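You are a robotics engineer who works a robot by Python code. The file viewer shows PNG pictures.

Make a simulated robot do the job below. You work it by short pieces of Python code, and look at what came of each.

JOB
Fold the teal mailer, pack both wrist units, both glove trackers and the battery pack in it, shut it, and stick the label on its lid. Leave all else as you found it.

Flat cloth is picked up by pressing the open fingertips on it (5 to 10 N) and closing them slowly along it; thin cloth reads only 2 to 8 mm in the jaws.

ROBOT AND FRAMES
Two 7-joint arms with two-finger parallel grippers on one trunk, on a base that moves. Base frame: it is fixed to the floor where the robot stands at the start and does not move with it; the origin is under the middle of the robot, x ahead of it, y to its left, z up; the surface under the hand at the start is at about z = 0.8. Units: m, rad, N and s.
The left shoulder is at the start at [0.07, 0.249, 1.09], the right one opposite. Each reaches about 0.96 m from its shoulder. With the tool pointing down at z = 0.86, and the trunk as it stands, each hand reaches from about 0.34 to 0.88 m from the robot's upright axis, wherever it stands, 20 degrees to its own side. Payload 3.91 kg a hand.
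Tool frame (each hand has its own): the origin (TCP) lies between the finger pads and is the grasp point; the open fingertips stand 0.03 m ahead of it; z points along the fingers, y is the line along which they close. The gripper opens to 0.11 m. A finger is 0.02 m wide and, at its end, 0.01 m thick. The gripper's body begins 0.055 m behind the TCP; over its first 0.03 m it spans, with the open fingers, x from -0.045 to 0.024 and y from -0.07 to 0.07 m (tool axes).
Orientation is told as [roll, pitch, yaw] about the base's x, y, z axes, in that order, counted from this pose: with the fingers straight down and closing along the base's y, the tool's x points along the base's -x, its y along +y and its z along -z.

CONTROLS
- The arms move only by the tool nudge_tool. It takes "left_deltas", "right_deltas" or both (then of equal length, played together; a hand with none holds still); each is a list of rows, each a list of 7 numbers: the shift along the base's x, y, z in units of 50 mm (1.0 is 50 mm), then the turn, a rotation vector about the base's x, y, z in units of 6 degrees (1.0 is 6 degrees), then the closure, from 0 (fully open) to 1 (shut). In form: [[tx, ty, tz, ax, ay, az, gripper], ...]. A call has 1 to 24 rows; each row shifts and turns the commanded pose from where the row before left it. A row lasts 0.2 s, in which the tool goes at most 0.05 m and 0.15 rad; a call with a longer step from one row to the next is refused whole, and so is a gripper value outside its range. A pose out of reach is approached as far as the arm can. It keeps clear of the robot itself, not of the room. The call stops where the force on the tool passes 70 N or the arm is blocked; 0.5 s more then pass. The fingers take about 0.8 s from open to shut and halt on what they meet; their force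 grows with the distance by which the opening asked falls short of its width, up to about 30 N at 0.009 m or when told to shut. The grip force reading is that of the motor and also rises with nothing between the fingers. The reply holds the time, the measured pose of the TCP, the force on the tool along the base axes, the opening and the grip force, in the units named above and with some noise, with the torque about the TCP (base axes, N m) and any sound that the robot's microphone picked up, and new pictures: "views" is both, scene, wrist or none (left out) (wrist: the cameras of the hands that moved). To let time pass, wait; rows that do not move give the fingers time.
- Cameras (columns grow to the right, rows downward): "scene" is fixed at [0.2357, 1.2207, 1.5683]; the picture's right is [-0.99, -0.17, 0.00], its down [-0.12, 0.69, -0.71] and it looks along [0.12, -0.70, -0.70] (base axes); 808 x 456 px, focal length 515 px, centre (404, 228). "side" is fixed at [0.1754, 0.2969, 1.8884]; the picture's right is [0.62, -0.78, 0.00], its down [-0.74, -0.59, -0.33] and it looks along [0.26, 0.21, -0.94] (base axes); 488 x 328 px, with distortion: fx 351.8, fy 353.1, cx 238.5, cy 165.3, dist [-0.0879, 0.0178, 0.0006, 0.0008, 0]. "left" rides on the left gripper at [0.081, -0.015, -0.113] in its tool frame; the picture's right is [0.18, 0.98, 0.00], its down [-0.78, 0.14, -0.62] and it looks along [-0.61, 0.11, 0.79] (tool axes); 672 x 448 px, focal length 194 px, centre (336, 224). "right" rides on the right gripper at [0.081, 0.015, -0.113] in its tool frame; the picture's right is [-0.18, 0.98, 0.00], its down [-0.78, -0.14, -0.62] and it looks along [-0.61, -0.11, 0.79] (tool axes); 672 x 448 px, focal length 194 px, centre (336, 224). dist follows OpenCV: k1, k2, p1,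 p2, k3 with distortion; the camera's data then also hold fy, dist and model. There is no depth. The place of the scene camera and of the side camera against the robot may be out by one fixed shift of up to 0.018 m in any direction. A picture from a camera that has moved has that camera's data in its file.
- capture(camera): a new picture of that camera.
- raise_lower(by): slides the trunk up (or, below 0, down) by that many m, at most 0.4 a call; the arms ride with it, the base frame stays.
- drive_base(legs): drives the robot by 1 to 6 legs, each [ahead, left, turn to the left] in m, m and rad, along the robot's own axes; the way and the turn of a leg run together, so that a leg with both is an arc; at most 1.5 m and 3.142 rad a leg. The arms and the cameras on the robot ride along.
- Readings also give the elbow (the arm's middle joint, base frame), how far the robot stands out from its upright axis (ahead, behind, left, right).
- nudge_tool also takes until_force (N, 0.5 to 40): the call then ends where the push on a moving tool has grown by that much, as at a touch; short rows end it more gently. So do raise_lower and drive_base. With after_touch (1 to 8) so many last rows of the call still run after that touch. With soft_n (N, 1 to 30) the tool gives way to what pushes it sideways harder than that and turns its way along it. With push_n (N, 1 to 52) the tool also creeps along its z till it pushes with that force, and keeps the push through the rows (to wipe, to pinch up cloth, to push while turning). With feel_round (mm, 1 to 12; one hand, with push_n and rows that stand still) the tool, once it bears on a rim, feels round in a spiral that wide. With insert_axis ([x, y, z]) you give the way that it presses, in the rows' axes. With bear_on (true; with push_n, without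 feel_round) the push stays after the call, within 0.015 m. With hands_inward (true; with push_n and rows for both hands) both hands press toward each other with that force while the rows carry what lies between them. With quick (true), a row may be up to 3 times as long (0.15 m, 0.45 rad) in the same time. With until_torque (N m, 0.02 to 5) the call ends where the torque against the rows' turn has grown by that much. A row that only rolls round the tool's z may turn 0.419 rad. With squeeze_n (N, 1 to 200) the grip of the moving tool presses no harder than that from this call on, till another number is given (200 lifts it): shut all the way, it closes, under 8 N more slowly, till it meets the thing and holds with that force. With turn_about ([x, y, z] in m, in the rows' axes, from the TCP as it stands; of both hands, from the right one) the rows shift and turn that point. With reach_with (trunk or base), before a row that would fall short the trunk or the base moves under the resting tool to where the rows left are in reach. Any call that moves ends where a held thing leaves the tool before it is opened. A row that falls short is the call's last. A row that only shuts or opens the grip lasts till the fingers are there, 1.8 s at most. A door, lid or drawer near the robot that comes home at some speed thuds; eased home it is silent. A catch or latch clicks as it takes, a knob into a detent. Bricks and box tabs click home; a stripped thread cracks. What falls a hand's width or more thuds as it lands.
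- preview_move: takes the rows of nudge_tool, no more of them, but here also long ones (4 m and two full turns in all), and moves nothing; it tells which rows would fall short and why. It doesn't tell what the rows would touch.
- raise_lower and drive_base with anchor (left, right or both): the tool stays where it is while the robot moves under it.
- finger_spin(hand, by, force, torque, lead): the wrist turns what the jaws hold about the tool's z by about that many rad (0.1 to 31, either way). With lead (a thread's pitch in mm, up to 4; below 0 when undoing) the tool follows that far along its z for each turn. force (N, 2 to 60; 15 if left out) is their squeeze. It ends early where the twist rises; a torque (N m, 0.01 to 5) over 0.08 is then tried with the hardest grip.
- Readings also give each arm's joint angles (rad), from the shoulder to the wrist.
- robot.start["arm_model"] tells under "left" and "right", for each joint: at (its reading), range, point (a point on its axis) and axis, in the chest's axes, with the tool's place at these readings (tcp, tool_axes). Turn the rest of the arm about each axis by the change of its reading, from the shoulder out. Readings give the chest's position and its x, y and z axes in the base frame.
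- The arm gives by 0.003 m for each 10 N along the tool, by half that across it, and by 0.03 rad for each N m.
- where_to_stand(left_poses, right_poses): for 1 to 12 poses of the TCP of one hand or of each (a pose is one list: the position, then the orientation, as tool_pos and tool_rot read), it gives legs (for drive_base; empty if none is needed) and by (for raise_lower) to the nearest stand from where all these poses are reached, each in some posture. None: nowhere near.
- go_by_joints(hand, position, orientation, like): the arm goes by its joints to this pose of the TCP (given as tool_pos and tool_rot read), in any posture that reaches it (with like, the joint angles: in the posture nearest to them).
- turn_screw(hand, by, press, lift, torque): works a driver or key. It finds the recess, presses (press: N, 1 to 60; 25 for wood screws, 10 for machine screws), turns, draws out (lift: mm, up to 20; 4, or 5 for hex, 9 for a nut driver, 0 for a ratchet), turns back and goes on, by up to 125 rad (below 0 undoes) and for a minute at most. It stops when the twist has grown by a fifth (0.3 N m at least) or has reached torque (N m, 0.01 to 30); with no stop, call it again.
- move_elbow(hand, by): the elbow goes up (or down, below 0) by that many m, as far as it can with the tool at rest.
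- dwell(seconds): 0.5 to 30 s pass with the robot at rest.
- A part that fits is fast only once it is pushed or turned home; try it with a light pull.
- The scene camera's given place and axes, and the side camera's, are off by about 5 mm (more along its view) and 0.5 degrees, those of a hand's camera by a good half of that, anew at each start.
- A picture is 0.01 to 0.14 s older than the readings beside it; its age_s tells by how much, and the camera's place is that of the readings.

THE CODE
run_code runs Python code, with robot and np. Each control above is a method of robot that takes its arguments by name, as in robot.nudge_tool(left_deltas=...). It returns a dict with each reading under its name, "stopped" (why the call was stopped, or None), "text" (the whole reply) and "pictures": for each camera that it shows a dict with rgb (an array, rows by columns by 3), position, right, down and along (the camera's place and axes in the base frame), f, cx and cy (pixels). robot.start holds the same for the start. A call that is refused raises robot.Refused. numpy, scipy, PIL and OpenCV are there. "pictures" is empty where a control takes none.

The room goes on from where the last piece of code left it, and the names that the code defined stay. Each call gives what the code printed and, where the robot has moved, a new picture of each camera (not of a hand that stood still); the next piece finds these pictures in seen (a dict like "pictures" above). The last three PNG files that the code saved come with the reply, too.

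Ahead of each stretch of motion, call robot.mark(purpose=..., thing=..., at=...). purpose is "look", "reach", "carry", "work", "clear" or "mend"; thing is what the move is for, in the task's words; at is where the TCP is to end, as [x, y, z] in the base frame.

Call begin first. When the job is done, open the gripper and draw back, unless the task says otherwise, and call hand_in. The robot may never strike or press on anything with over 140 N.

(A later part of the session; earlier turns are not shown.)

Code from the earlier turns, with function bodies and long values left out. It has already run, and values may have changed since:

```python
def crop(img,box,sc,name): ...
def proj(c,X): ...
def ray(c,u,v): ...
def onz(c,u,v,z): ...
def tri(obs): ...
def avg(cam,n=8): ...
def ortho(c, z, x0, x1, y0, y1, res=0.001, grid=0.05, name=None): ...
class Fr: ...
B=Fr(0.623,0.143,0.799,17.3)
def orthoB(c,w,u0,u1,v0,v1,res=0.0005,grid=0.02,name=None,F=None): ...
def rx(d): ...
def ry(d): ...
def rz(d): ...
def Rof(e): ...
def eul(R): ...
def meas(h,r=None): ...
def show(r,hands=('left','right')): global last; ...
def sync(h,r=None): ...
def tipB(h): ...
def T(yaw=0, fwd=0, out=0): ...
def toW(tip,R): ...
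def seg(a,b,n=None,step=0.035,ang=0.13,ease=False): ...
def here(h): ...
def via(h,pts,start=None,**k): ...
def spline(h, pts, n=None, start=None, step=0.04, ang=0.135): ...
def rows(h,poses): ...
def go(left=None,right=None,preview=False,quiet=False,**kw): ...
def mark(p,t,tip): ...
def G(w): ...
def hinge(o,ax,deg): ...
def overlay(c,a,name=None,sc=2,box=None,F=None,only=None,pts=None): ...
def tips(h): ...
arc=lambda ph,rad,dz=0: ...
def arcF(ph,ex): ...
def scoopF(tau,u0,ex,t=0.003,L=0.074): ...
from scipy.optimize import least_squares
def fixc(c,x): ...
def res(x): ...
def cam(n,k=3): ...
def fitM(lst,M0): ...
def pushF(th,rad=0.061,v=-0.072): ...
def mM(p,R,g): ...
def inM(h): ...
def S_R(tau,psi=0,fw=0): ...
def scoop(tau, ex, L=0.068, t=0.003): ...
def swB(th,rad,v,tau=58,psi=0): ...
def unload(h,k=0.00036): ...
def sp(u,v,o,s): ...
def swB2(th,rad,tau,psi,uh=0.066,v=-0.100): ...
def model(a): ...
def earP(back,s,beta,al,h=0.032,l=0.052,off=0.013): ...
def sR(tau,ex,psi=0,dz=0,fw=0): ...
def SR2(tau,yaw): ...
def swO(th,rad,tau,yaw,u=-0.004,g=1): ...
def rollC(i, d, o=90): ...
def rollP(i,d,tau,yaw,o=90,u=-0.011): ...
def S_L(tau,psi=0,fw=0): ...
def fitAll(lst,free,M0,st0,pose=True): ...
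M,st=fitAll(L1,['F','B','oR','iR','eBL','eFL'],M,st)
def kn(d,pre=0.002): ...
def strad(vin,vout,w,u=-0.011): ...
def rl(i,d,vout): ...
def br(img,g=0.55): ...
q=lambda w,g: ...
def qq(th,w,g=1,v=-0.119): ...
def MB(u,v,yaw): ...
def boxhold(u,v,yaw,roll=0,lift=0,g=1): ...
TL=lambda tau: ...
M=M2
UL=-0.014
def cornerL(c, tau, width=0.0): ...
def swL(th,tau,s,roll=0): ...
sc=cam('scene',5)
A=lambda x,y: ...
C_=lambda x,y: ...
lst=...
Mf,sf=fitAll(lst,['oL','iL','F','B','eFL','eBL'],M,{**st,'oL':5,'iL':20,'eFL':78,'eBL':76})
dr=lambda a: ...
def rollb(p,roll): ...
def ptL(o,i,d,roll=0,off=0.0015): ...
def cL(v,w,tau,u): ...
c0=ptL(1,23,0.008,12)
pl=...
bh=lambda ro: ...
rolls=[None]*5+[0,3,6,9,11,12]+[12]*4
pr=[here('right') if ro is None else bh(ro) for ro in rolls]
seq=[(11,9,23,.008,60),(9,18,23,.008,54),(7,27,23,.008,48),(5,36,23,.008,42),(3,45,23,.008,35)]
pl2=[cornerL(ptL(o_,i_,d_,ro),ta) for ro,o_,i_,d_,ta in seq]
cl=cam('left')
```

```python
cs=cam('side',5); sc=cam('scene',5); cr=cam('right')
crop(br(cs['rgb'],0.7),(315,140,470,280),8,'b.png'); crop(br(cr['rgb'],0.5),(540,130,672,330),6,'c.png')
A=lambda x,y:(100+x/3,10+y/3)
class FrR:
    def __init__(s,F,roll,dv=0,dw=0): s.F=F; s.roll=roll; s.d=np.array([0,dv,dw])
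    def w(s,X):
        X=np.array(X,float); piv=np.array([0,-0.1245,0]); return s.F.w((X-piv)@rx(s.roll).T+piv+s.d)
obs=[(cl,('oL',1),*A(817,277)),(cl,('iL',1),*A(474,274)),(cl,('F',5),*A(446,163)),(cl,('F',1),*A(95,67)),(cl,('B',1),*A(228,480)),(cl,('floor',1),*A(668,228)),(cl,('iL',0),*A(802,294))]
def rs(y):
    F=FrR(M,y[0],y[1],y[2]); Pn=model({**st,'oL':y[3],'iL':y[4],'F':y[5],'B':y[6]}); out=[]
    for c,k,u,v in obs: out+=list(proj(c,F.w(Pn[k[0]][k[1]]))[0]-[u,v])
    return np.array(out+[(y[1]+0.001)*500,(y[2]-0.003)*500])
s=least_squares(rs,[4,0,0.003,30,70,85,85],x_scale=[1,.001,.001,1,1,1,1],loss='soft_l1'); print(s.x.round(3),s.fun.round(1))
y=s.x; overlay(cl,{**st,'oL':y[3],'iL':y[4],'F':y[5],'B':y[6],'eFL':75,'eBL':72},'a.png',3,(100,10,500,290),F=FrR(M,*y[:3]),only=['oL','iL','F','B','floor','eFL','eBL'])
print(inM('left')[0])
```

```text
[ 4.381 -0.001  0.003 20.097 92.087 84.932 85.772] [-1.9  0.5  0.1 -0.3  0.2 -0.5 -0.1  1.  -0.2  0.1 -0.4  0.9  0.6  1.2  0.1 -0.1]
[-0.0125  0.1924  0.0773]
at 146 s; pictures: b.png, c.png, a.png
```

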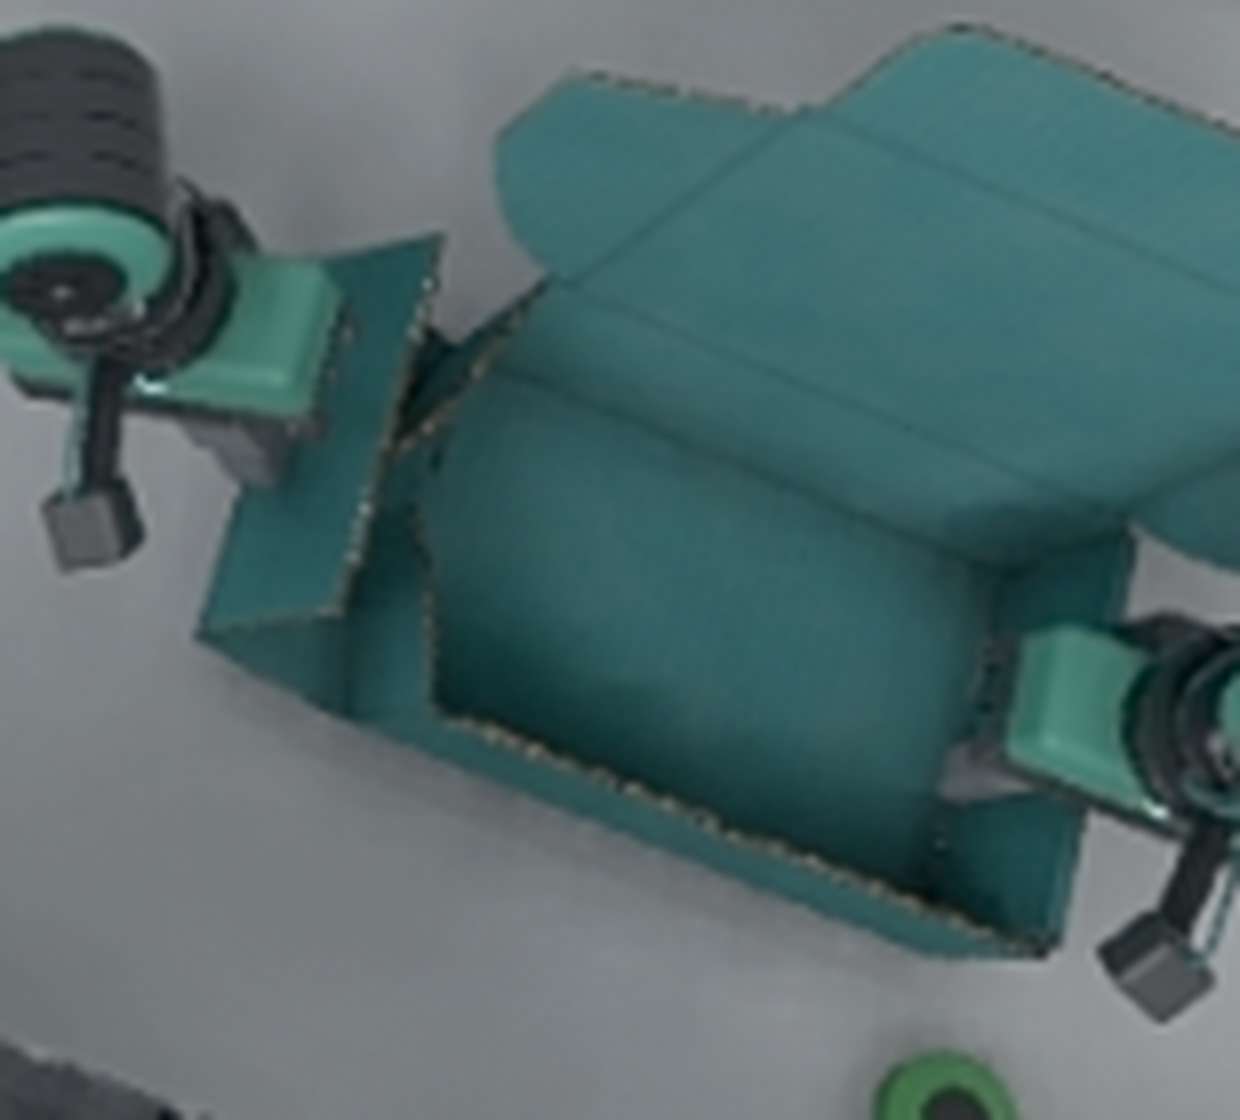

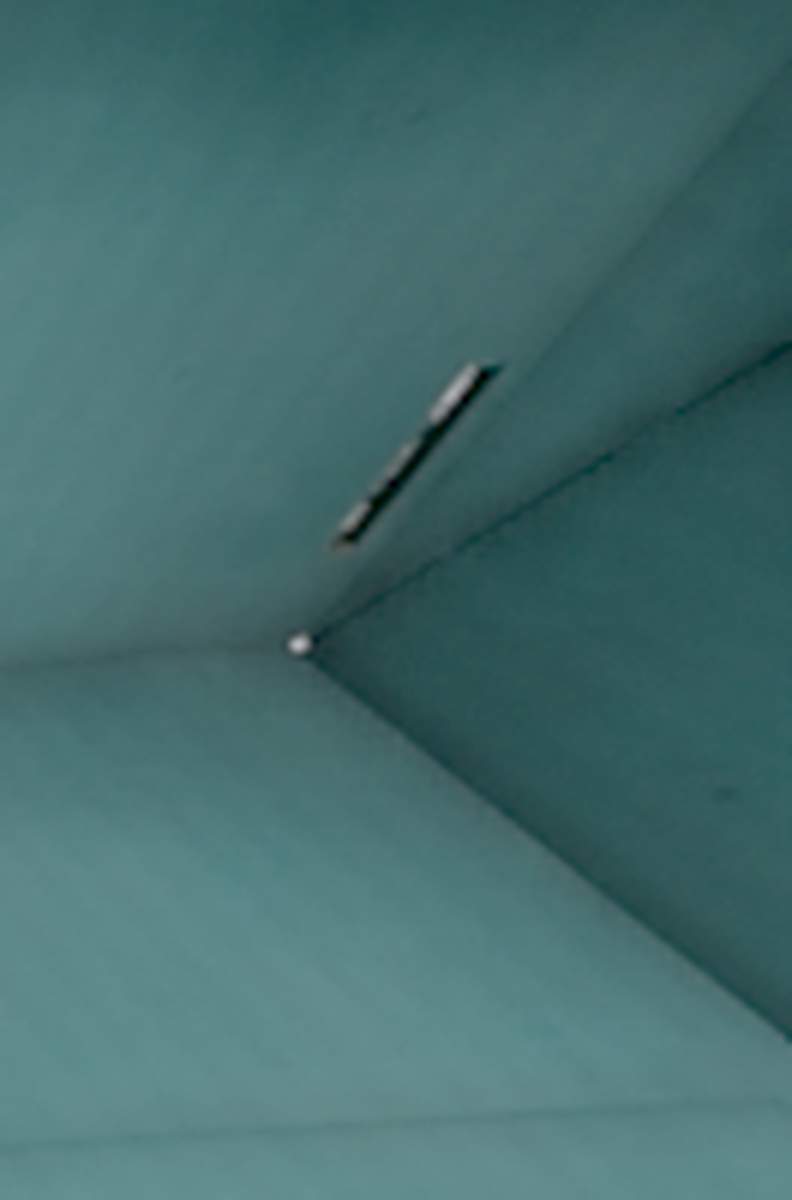

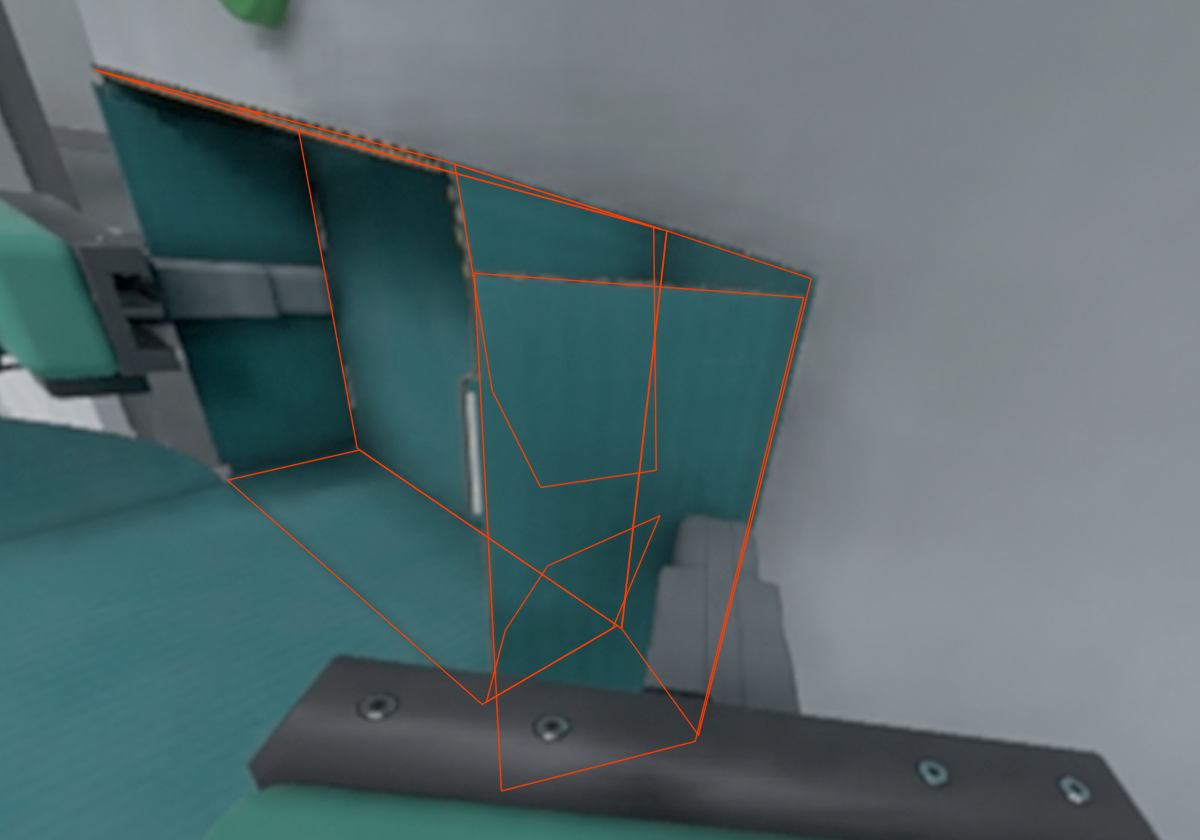

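```python
def apexL(o,roll,tau,s=0.012,i=48,dv=0,dw=0):
    a=np.radians(tau); return cornerL(ptL(o,i,0,roll)-s*np.array([np.sin(a),np.cos(a)])+[dv,dw],tau)
print(ptL(2,48,0,5),ptL(20,48,0,0))
pl=[cornerL((0.195,0.077),38),cornerL((0.208,0.064),43),cornerL((0.215,0.044),48),cornerL((0.203,0.026),48),apexL(3,5,48),apexL(9,4,46),apexL(15,2.5,43),apexL(20,1,40),apexL(20,0,38,dv=-0.003,dw=0.007),apexL(20,0,38,dv=-0.006,dw=0.012)]
pl+=[pl[-1]]*2
bh2=lambda ro,lift:boxhold(-0.016,-0.128,0,ro,lift)
pr=[bh(4),bh(5),bh(5),bh(5),bh(5),bh(4),bh(2.5),bh(0.5),bh2(-1,-0.001),bh2(-1.5,-0.002)]
mark('mend','left side wall of the mailer',pl[-1][0])
r=go(left=pl,right=pr)
cl=cam('left'); crop(br(cl['rgb'],0.7),(100,10,500,290),3,'a.png')
```

```text
[0.2041 0.0371] [0.2004 0.0313]
t 148.6 stopped: None
  left tip [-0.0307  0.0705  0.0249] rpy [-37.3   0.5  -0.1] F [-0.4 11.1 -3.7] T [ 0.21 -0.03 -0.09] w 0.0 22.0 q [ 1.12  0.68 -1.24  1.92  1.53 -1.12  1.11]
  right tip [-0.0305 -0.2487  0.0097] rpy [ 0.1 -0.3 -0.5] F [  0.7 -10.8   2. ] T [1.   0.08 0.08] w 0.0092 30.1 q [ 1.29  1.02 -1.37  1.97 -1.73  1.58 -2.19]
  > left joints allow a turn about the tool's z of: [4.014, -1.92]
  > right joints allow a turn about the tool's z of: [5.236, -0.698]
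at 149 s; pictures: scene, right, left, side, a.png
```

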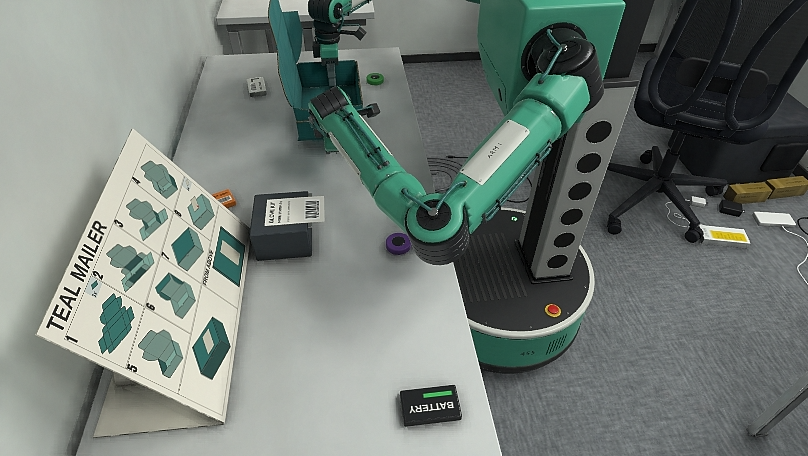

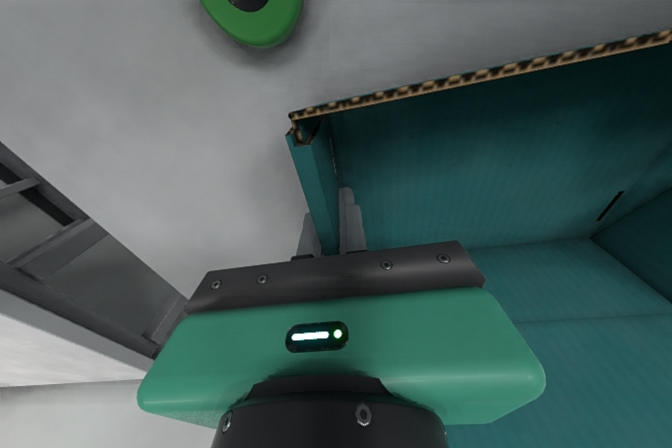

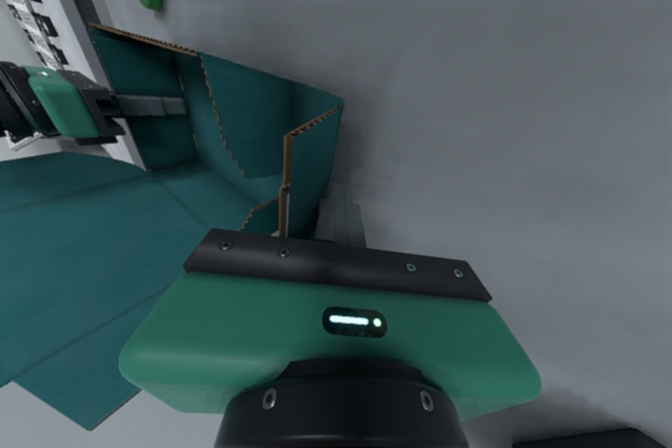

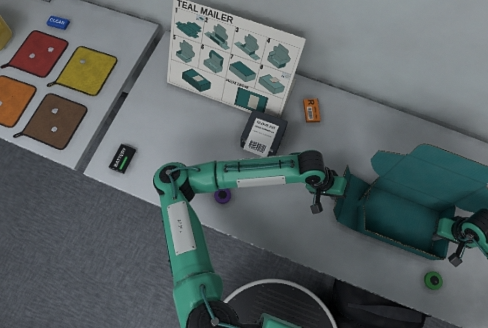

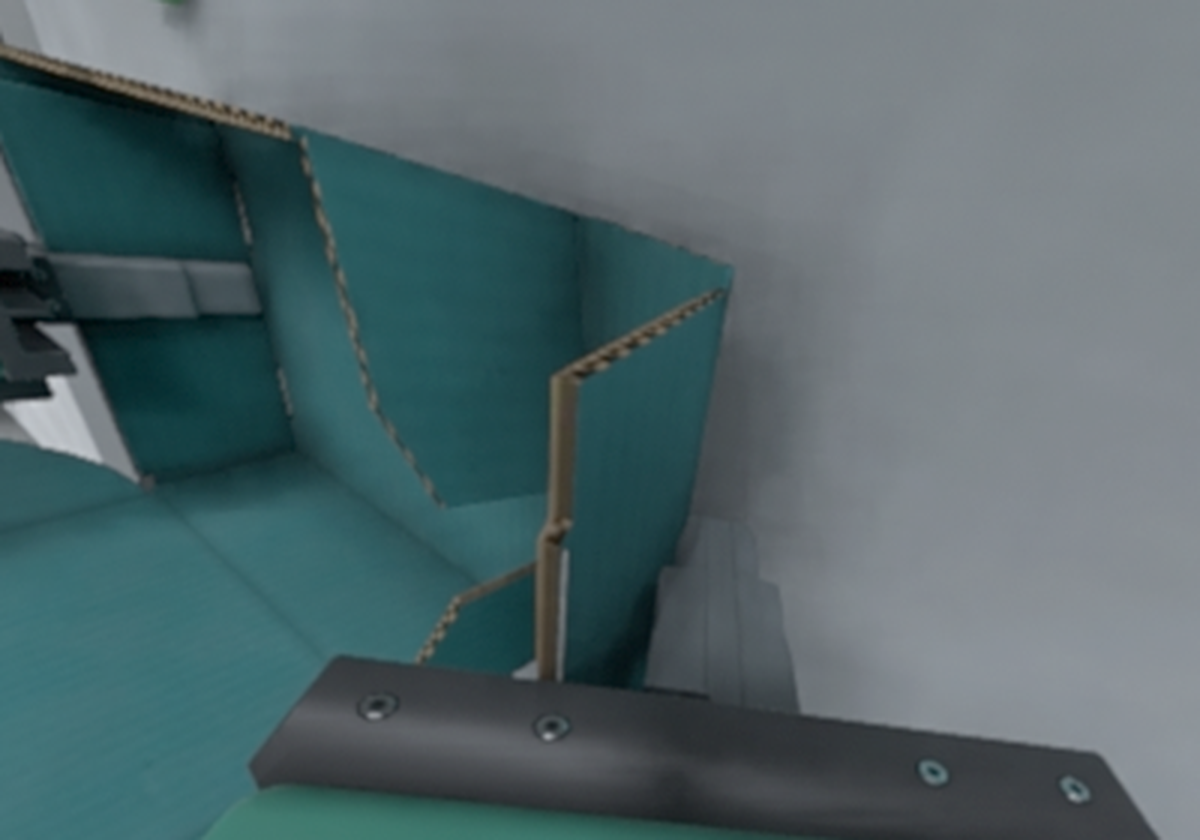

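```python
obs=[(cl,('oL',1),*A(733,268)),(cl,('iL',1),*A(565,375)),(cl,('F',5),*A(295,130)),(cl,('F',1),91,23.5),(cl,('B',1),*A(152,484)),(cl,('floor',1),*A(583,217)),(cl,('iL',0),*A(722,291))]
def rs(y):
    F=FrR(M,y[0],y[1],y[2]); Pn=model({**st,'oL':y[3],'iL':y[4],'F':y[5],'B':y[6]}); out=[]
    for c,k,u,v in obs: out+=list(proj(c,F.w(Pn[k[0]][k[1]]))[0]-[u,v])
    return np.array(out+[(y[1]+0.001)*500,(y[2]-0.0)*1000])
s=least_squares(rs,[1,0,0.0,25,50,85,85],x_scale=[1,.001,.001,1,1,1,1],loss='soft_l1'); print(s.x.round(4),s.fun.round(1))
y=s.x; overlay(cl,{**st,'oL':y[3],'iL':y[4],'F':y[5],'B':y[6],'eFL':75,'eBL':72},'a.png',3,(70,10,470,290),F=FrR(M,*y[:3]),only=['oL','iL','F','B','floor','eFL','eBL'])
cl=cam('left',6);crop(br(cl['rgb'],0.6),(150,40,230,180),9,'b.png')
cr=cam('right',5); crop(br(cr['rgb']),(240,90,420,280),6,'c.png')
```

```text
[ 0.8462 -0.0017 -0.0005 20.1517 46.7624 85.0761 88.2589] [-1.6 -0.6 -0.   0.  -0.3 -0.4 -0.2  1.1 -0.8  0.3  1.7 -0.   2.8 -0.1 -0.3 -0.5]
at 149 s; pictures: a.png, b.png, c.png
```

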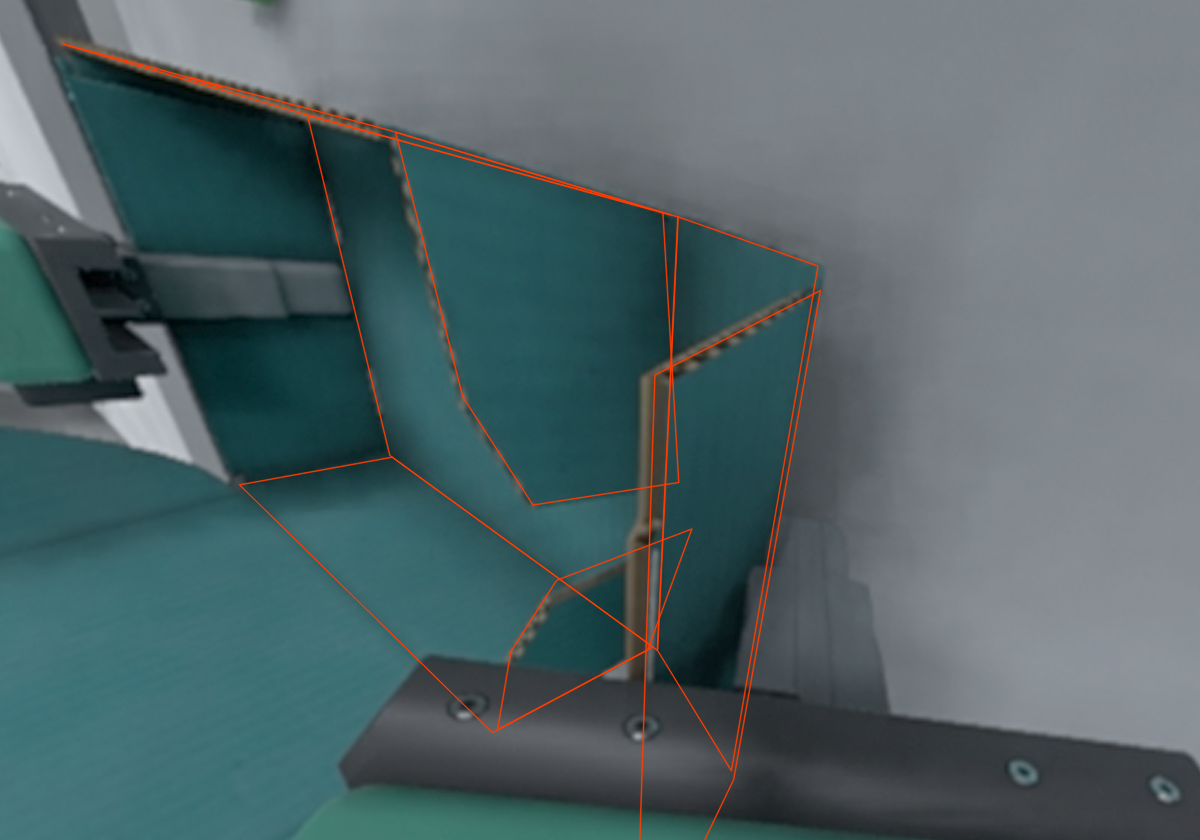

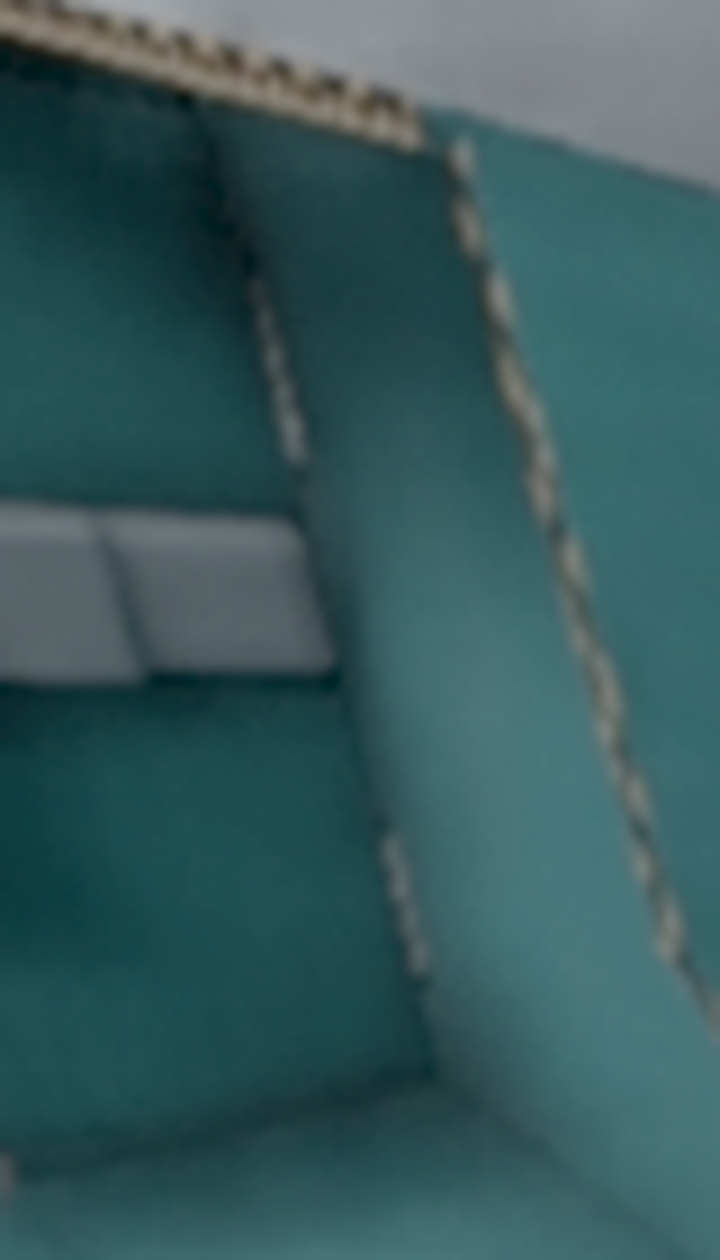

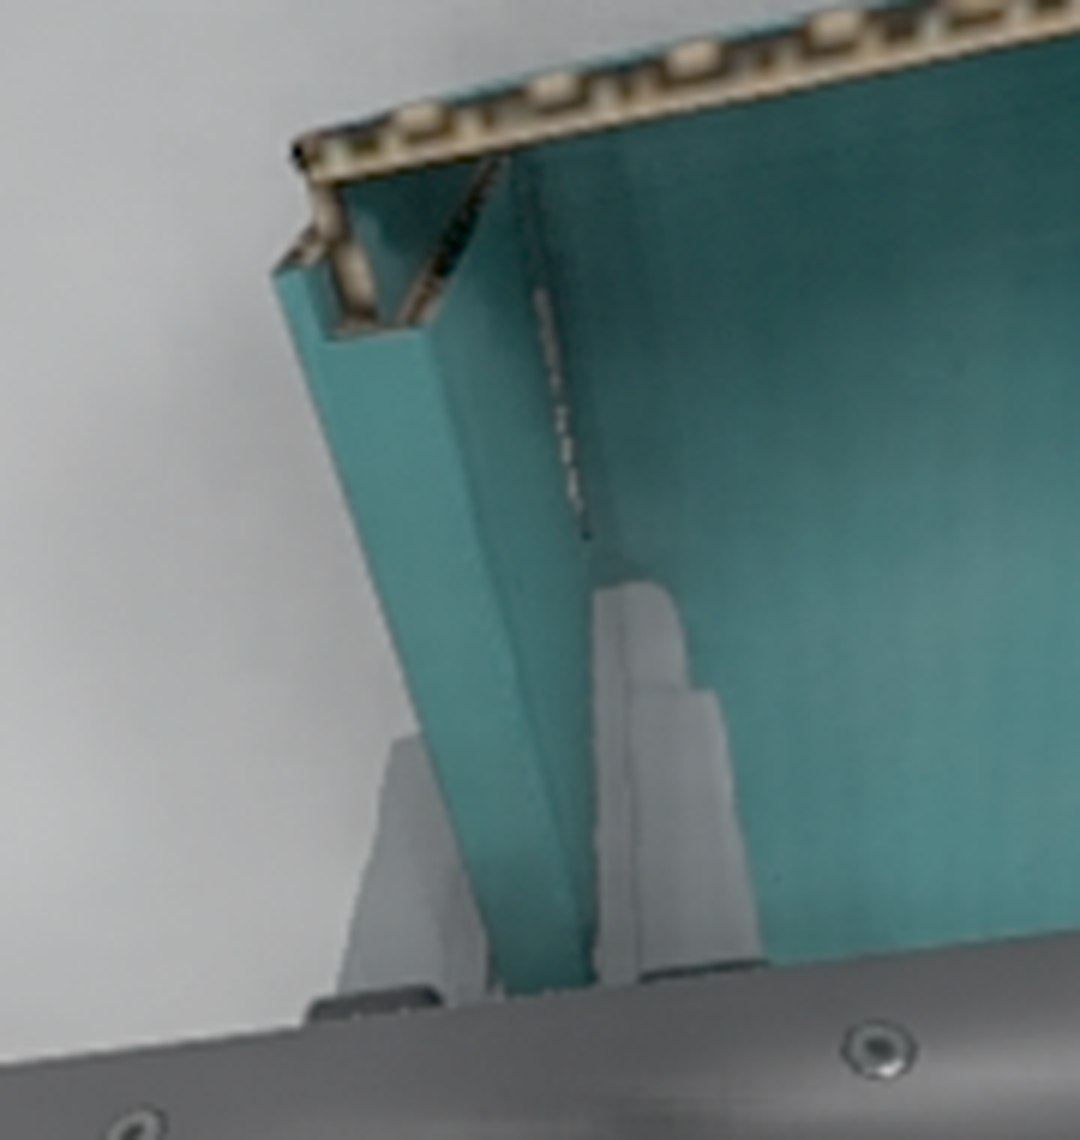

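```python
pl=[apexL(19,0,40,s=0.011),apexL(15,0,42,s=0.010),apexL(15,0,42,s=0.010)]
pr=[bh2(-0.5,-0.002),bh2(0,-0.004),boxhold(-0.016,-0.128,0,0,-0.002,G(0.026))]
def earR(v,w,yaw=90,u=0.0,wd=0.066): return mM((u,v,w),T(yaw),G(wd))
pr+=spline('right',[earR(-0.119,0.07,3,-0.013,0.028),earR(-0.10,0.105,12,-0.02,0.035),earR(0.03,0.112,55,-0.018,0.06),earR(0.115,0.108,85,-0.004),earR(0.131,0.098,90,0.0)],start=pr[-1])
print(len(pr))
r=go(left=pl,right=pr,preview=True)
```

```text
17
17 rows; right hand would fall short: row 15, 16, 17 (row 15: joint 7 at its end (1 is at the shoulder); short by 0.022 m and 0.14 rad; another posture of the arm reaches the last pose; with reach_with the robot looks for a place from which the rows are in reach)
at 149 s; pictures: scene, side
```

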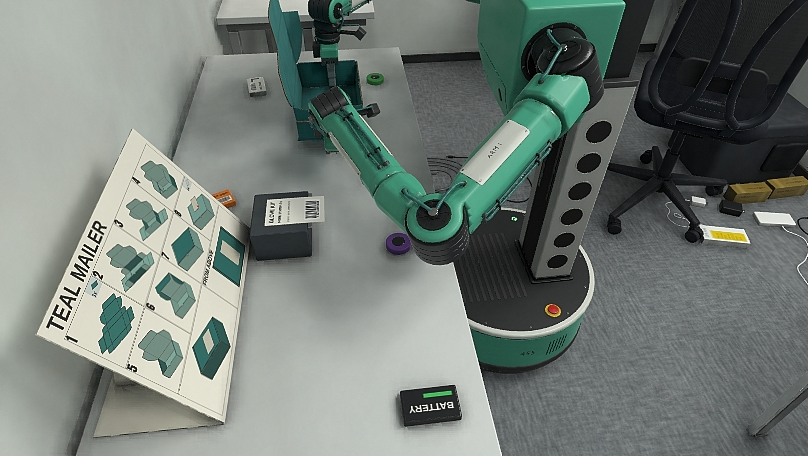

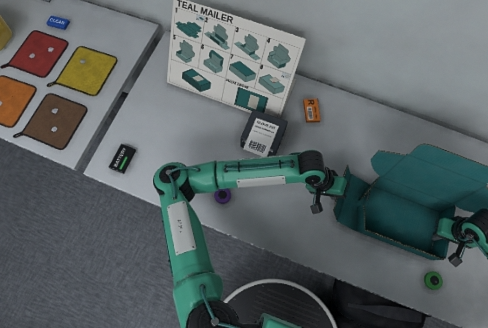

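```python
pr=[bh2(-0.5,-0.002),bh2(0,-0.004),boxhold(-0.016,-0.128,0,0,-0.002,G(0.026))]
pr+=spline('right',[earR(-0.119,0.07,-2,-0.013,0.028),earR(-0.10,0.105,-12,-0.02,0.035),earR(0.03,0.112,-58,-0.018,0.06),earR(0.112,0.108,-86,-0.004),earR(0.130,0.098,-90,0.0)],start=pr[-1])
mark('mend','ears of the mailer',pr[-1][0])
r=go(left=pl,right=pr,preview=True)
if 'every row' in r['text']:
    r=go(left=pl,right=pr); cr=cam('right'); cl=cam('left')
    overlay(cr,{**st,'oL':15,'iL':47,'F':85,'B':86,'eFL':75,'eBL':70},'a.png',3,(150,30,520,300),F=M,only=['oL','iL','F','B','floor','eFL','eBL'])
    crop(br(cl['rgb'],0.7),(70,10,470,290),3,'b.png')
```

```text
17 rows; every row is in reach
t 152.6 stopped: None
  left tip [-0.0299  0.0737  0.0098] rpy [-41.8  -0.1   0.1] F [ 0.6 -0.1 -0.7] T [ 0.01 -0.01 -0.02] w 0.0 22.1 q [ 1.05  0.72 -1.22  1.93  1.55 -1.04  1.04]
  right tip [-0.0193  0.0027  0.0988] rpy [ -0.6  -0.5 -90.5] F [-0.3  0.4 -0.5] T [0. 0. 0.] w 0.0659 0.1 q [ 1.49  0.42 -1.39  1.79 -1.6   1.74 -0.2 ]
  > left joints allow a turn about the tool's z of: [4.014, -1.92]
  > right joints allow a turn about the tool's z of: [3.142, -2.793]
at 153 s; pictures: scene, right, left, side, a.png, b.png
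```

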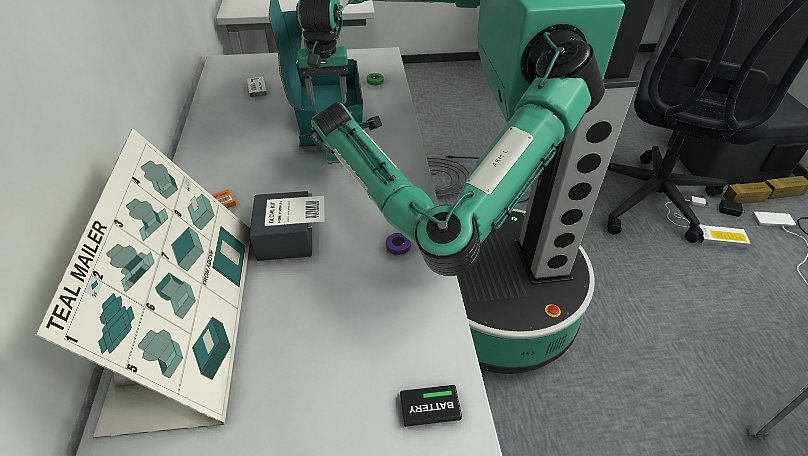

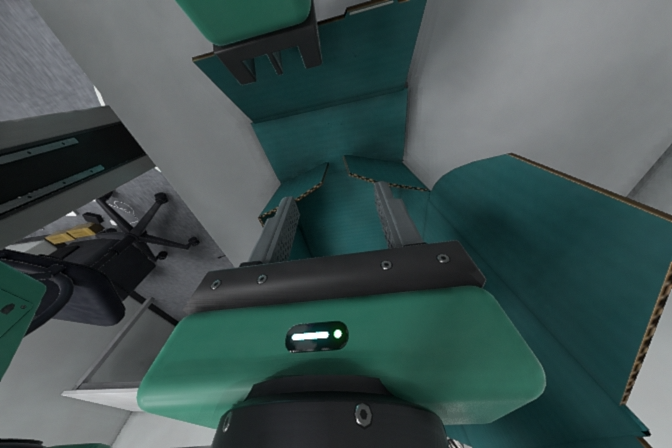

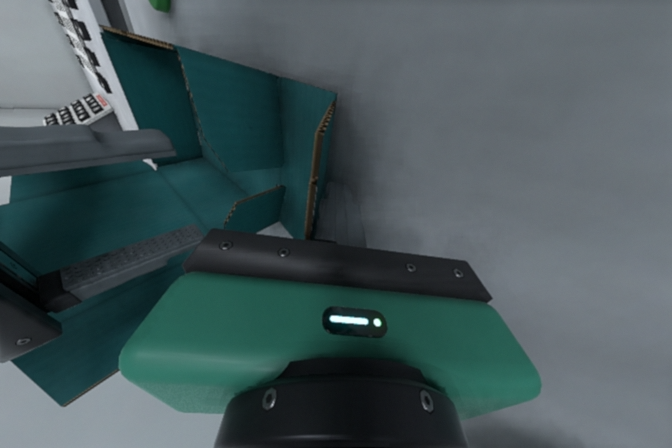

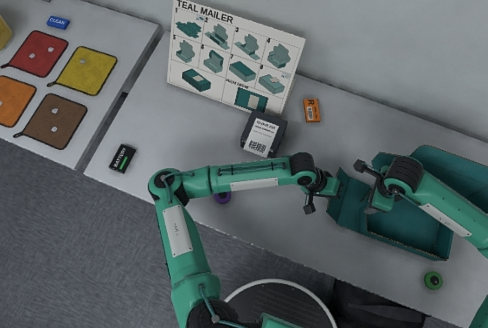

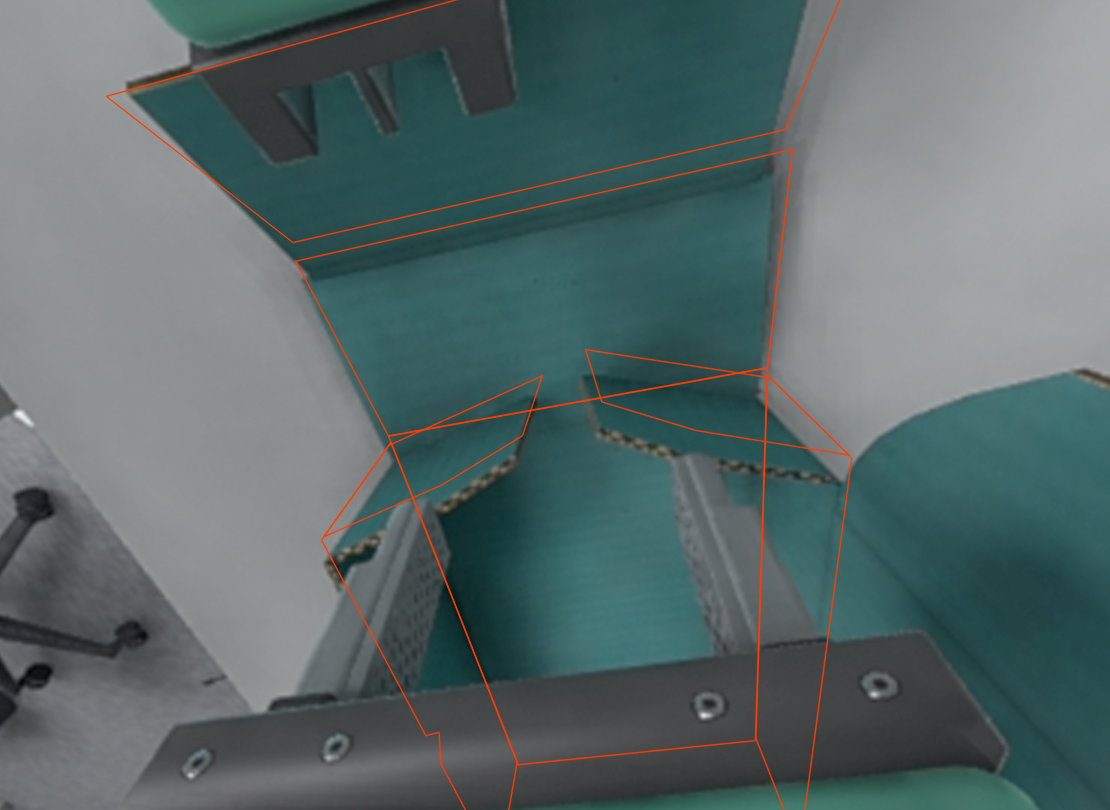

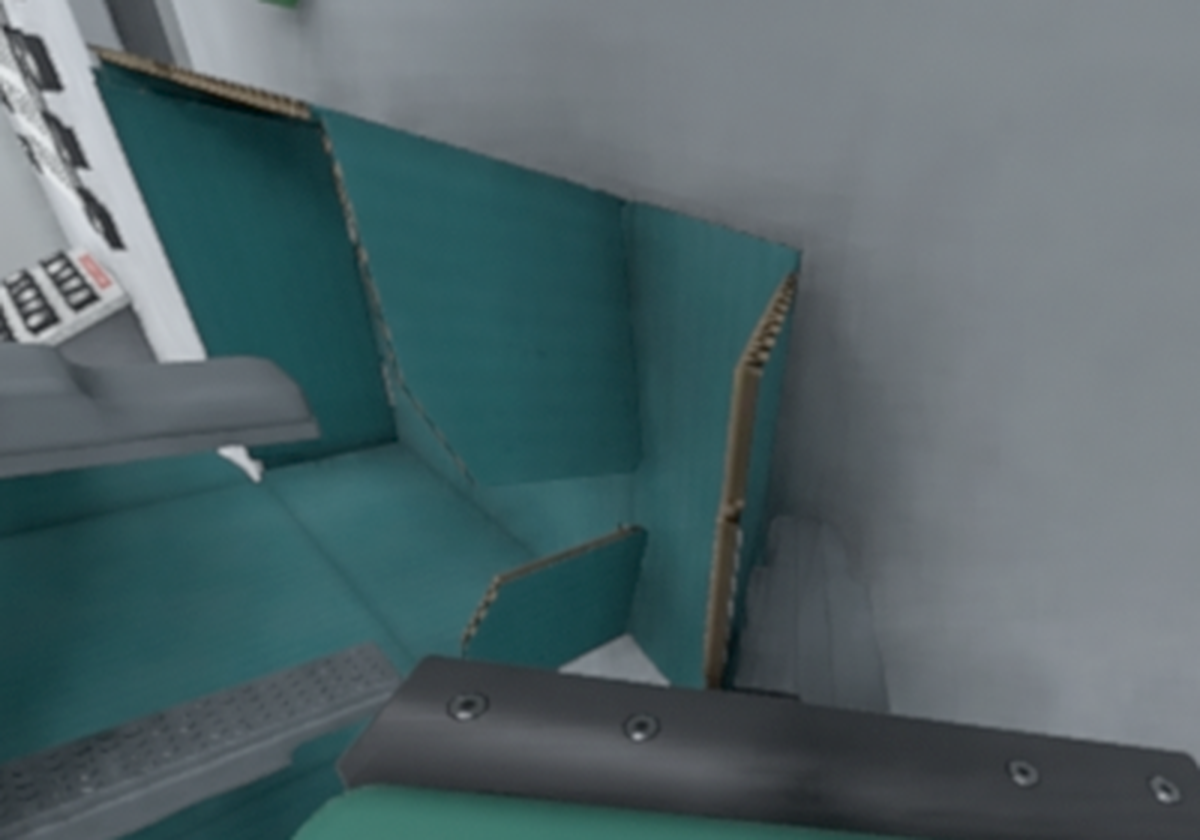

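```python
Rr_=lambda x,y:(150+x/3,30+y/3); L_=lambda x,y:(70+x/3,10+y/3)
lst=[(cr,('oL',1),*Rr_(305,279)),(cr,('oL',2),*Rr_(773,174)),(cr,('iL',1),*Rr_(128,88)),(cr,('floor',1),*Rr_(390,460)),(cr,('floor',2),*Rr_(760,397)),(cr,('F',5),*Rr_(328,570)),(cr,('B',2),*Rr_(843,483)),
(cr,('eFL',2),*Rr_(518,460)),(cr,('eBL',2),*Rr_(598,433)),(cr,('eBL',1),*Rr_(583,379)),(cr,('eFL',1),*Rr_(534,399)),
(cl,('oL',1),*L_(800,250)),(cl,('iL',1),*L_(746,362)),(cl,('F',5),*L_(315,110)),(cl,('floor',1),*L_(630,203)),(cl,('eFL',2),*L_(475,485)),(cl,('eFL',1),*L_(638,467)),(cl,('eBL',2),*L_(500,580)),(cl,('F',1),*L_(95,52))]
Mf,sf=fitAll(lst,['oL','iL','F','B','eFL','eBL'],M,{**st,'oL':8,'iL':47,'eFL':75,'eBL':70})
Pn=model(sf); print(Pn['eFL'],Pn['eBL']); print(Mf.b(M.w(inM('left')[0])),Mf.b(M.w(inM('right')[0])))
for c,px in ((cr,Rr_(518,460)),): pass
print(Mf.b(tri([(cr,*Rr_(518,460)),(cl,*L_(475,485))])[0]),Mf.b(tri([(cr,*Rr_(598,433)),(cl,*L_(500,580))])[0]),Mf.b(tri([(cr,*Rr_(305,279)),(cl,*L_(800,250))])[0]))
```

```text
M [-0.0167 -0.1367] 0.69 {'oL': 8, 'iL': 45, 'F': 85, 'B': 86, 'eFL': 75, 'eBL': 71} [ 0.7  1.4  0.2 -0.   0.3  1.   0.6 -1.   0.5 -3.1  0.3 -2.1  0.2 -0.6  1.4  0.4  0.3 -0.1 -0.1 -0.9  2.4 -0.3 -0.5 -0.8  0.4  0.3 -2.3 -1.1  1.1 -1.2  0.9
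  0.3  0.8  0.6 -0.4 -0.9 -2.4 -0.3]
[[-0.0802  0.12    0.006 ]
 [-0.0081  0.1395  0.012 ]
 [-0.0125  0.1395  0.0648]
 [-0.0395  0.1325  0.0756]
 [-0.086   0.12    0.0748]] [[0.0802 0.12   0.006 ]
 [0.0096 0.1447 0.0115]
 [0.0138 0.1447 0.0653]
 [0.0402 0.1358 0.0763]
 [0.0857 0.12   0.0758]]
[-0.0107  0.2106  0.0093] [-0.0009  0.1395  0.0983]
[-0.0135  0.1408  0.066 ] [0.0139 0.1452 0.0656] [-0.0797  0.1982  0.0149]
at 153 s; pictures: none, as the robot has not moved
```

```python
M=Mf; st.update(sf)
E=lambda v,w:earR(v,w,-90,0.001,0.074)
pr=[E(0.135,0.084),E(0.134,0.075),E(0.134,0.070),E(0.130,0.069),E(0.120,0.069),E(0.110,0.069),E(0.100,0.069)]
mark('work','ears of the mailer',pr[-1][0])
r=go(right=pr); cr=cam('right'); cl=cam('left'); print(inM('right')[0])
overlay(cr,{**st,'F':89,'B':89,'eFL':115,'eBL':115},'a.png',3,(150,30,520,300),F=M,only=['oL','iL','F','B','floor','eFL','eBL'])
crop(br(cl['rgb'],0.7),(70,10,470,290),3,'b.png')
```

```text
t 154.5 stopped: None
  right tip [-0.019  -0.0359  0.0745] rpy [ -0.2   0.1 -89.4] F [-3.6  1.6 10.2] T [ 0.07 -0.18 -0.02] w 0.0736 0.0 q [ 1.45  0.52 -1.4   1.85 -1.64  1.7  -0.26]
  > right joints allow a turn about the tool's z of: [3.316, -2.618]
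[-0.0011  0.1009  0.074 ]
at 154 s; pictures: scene, right, side, a.png, b.png
```

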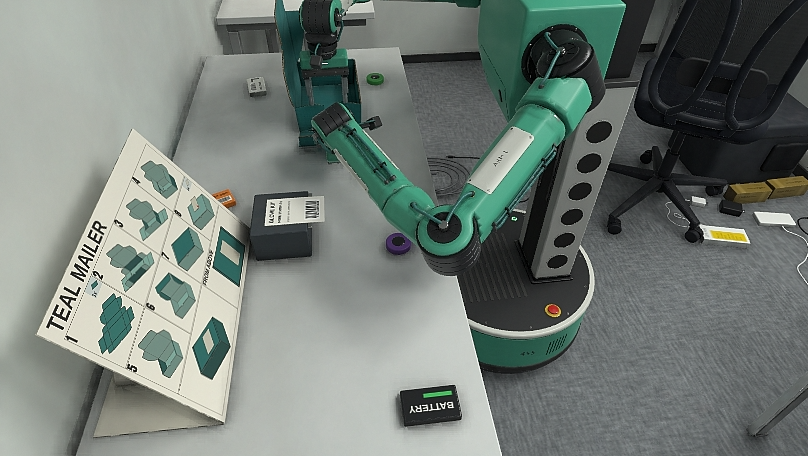

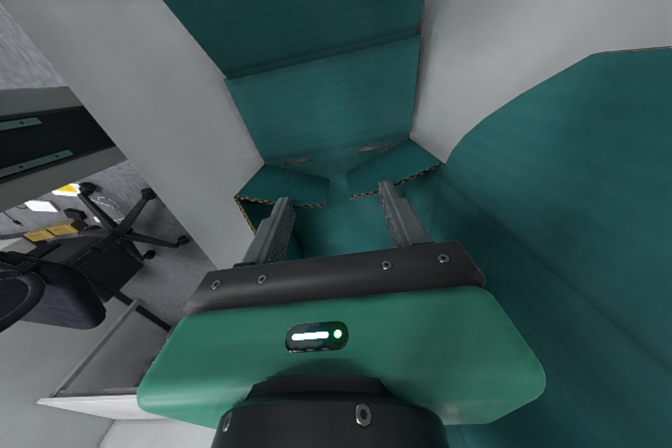

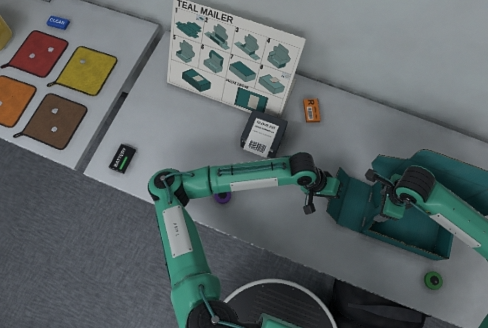

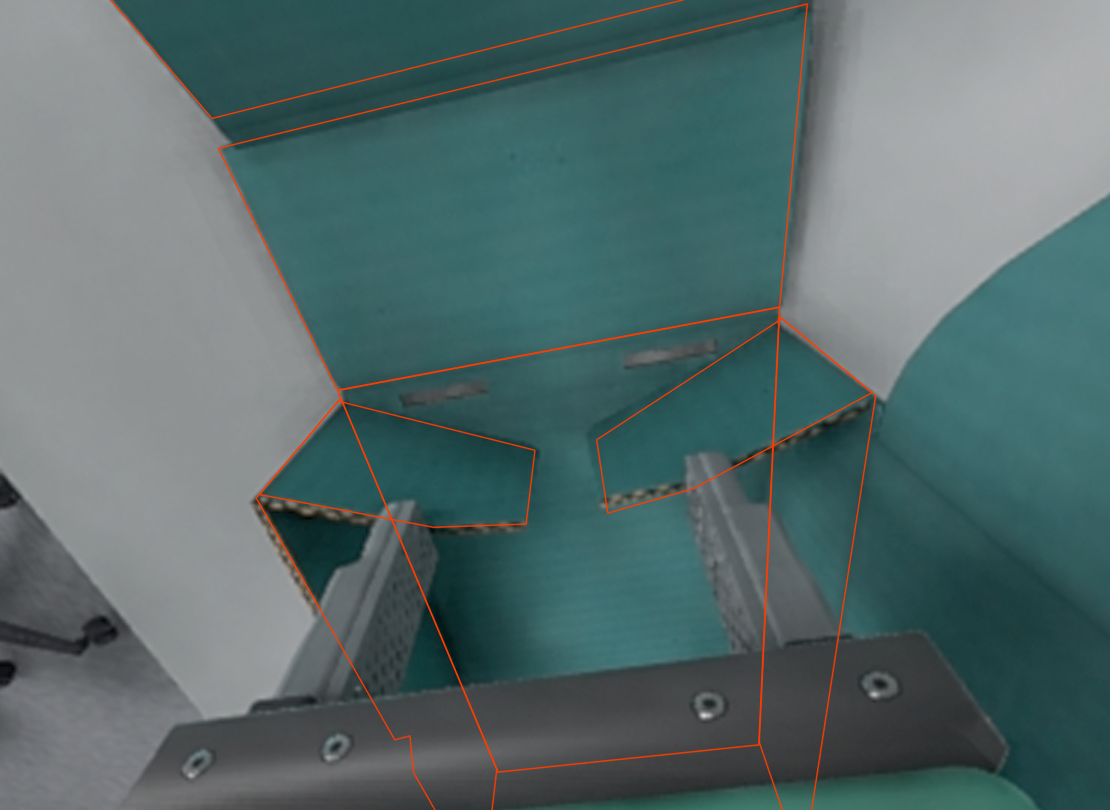

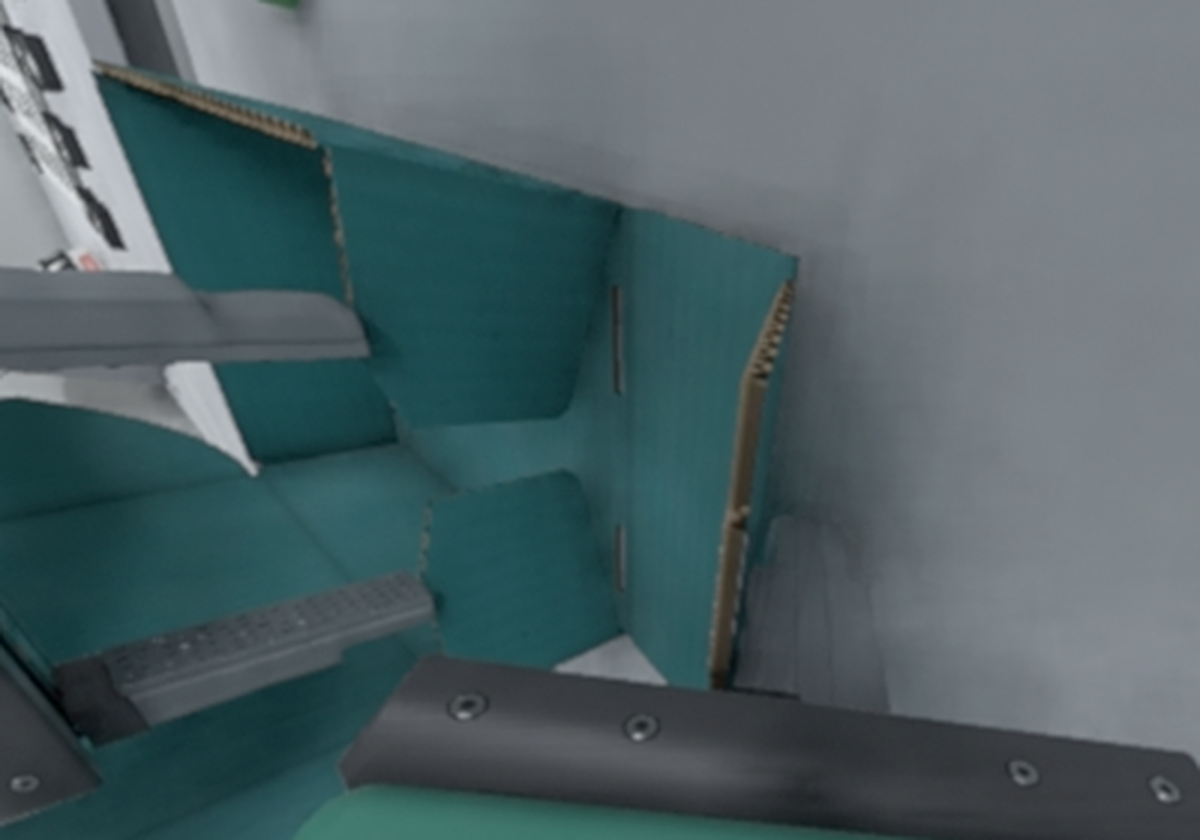

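```python
seq=[(13,43),(22,46),(32,50),(42,55),(52,60),(61,64),(69,68),(76,70)]
pl=[here('left')]+[cornerL(ptL(o_,48,0.002),ta) for o_,ta in seq]
pr=[earR(0.1005,0.0655,-90,-0.0005,0.074)]
mark('work','left side wall of the mailer',pl[-1][0])
r=go(left=pl,right=pr,preview=True)
if 'every row' in r['text']:
    r=go(left=pl,right=pr); cl=cam('left'); cr=cam('right')
    overlay(cl,{**st,'oL':76,'iL':40,'F':90,'B':90,'eFL':115,'eBL':115},'a.png',3,(100,10,500,290),F=M,only=['oL','iL','F','B','floor','eFL','eBL'])
```

```text
9 rows; every row is in reach
t 156.8 stopped: None
  left tip [-0.0334  0.0089  0.0768] rpy [-70.2   0.2   0.4] F [0.2 3.2 3.4] T [-0.1   0.   -0.05] w 0.0 22.4 q [ 0.86  0.65 -1.04  1.91  1.8  -0.75  0.8 ]
  right tip [-0.0194 -0.0363  0.0741] rpy [ -0.4  -0.1 -89.4] F [ 0.7 -2.6 17.3] T [-0.    0.03  0.07] w 0.0727 0.1 q [ 1.45  0.52 -1.4   1.84 -1.64  1.7  -0.26]
  > left joints allow a turn about the tool's z of: [3.84, -2.967]
  > right joints allow a turn about the tool's z of: [3.316, -2.618]
at 157 s; pictures: scene, left, side, a.png
```

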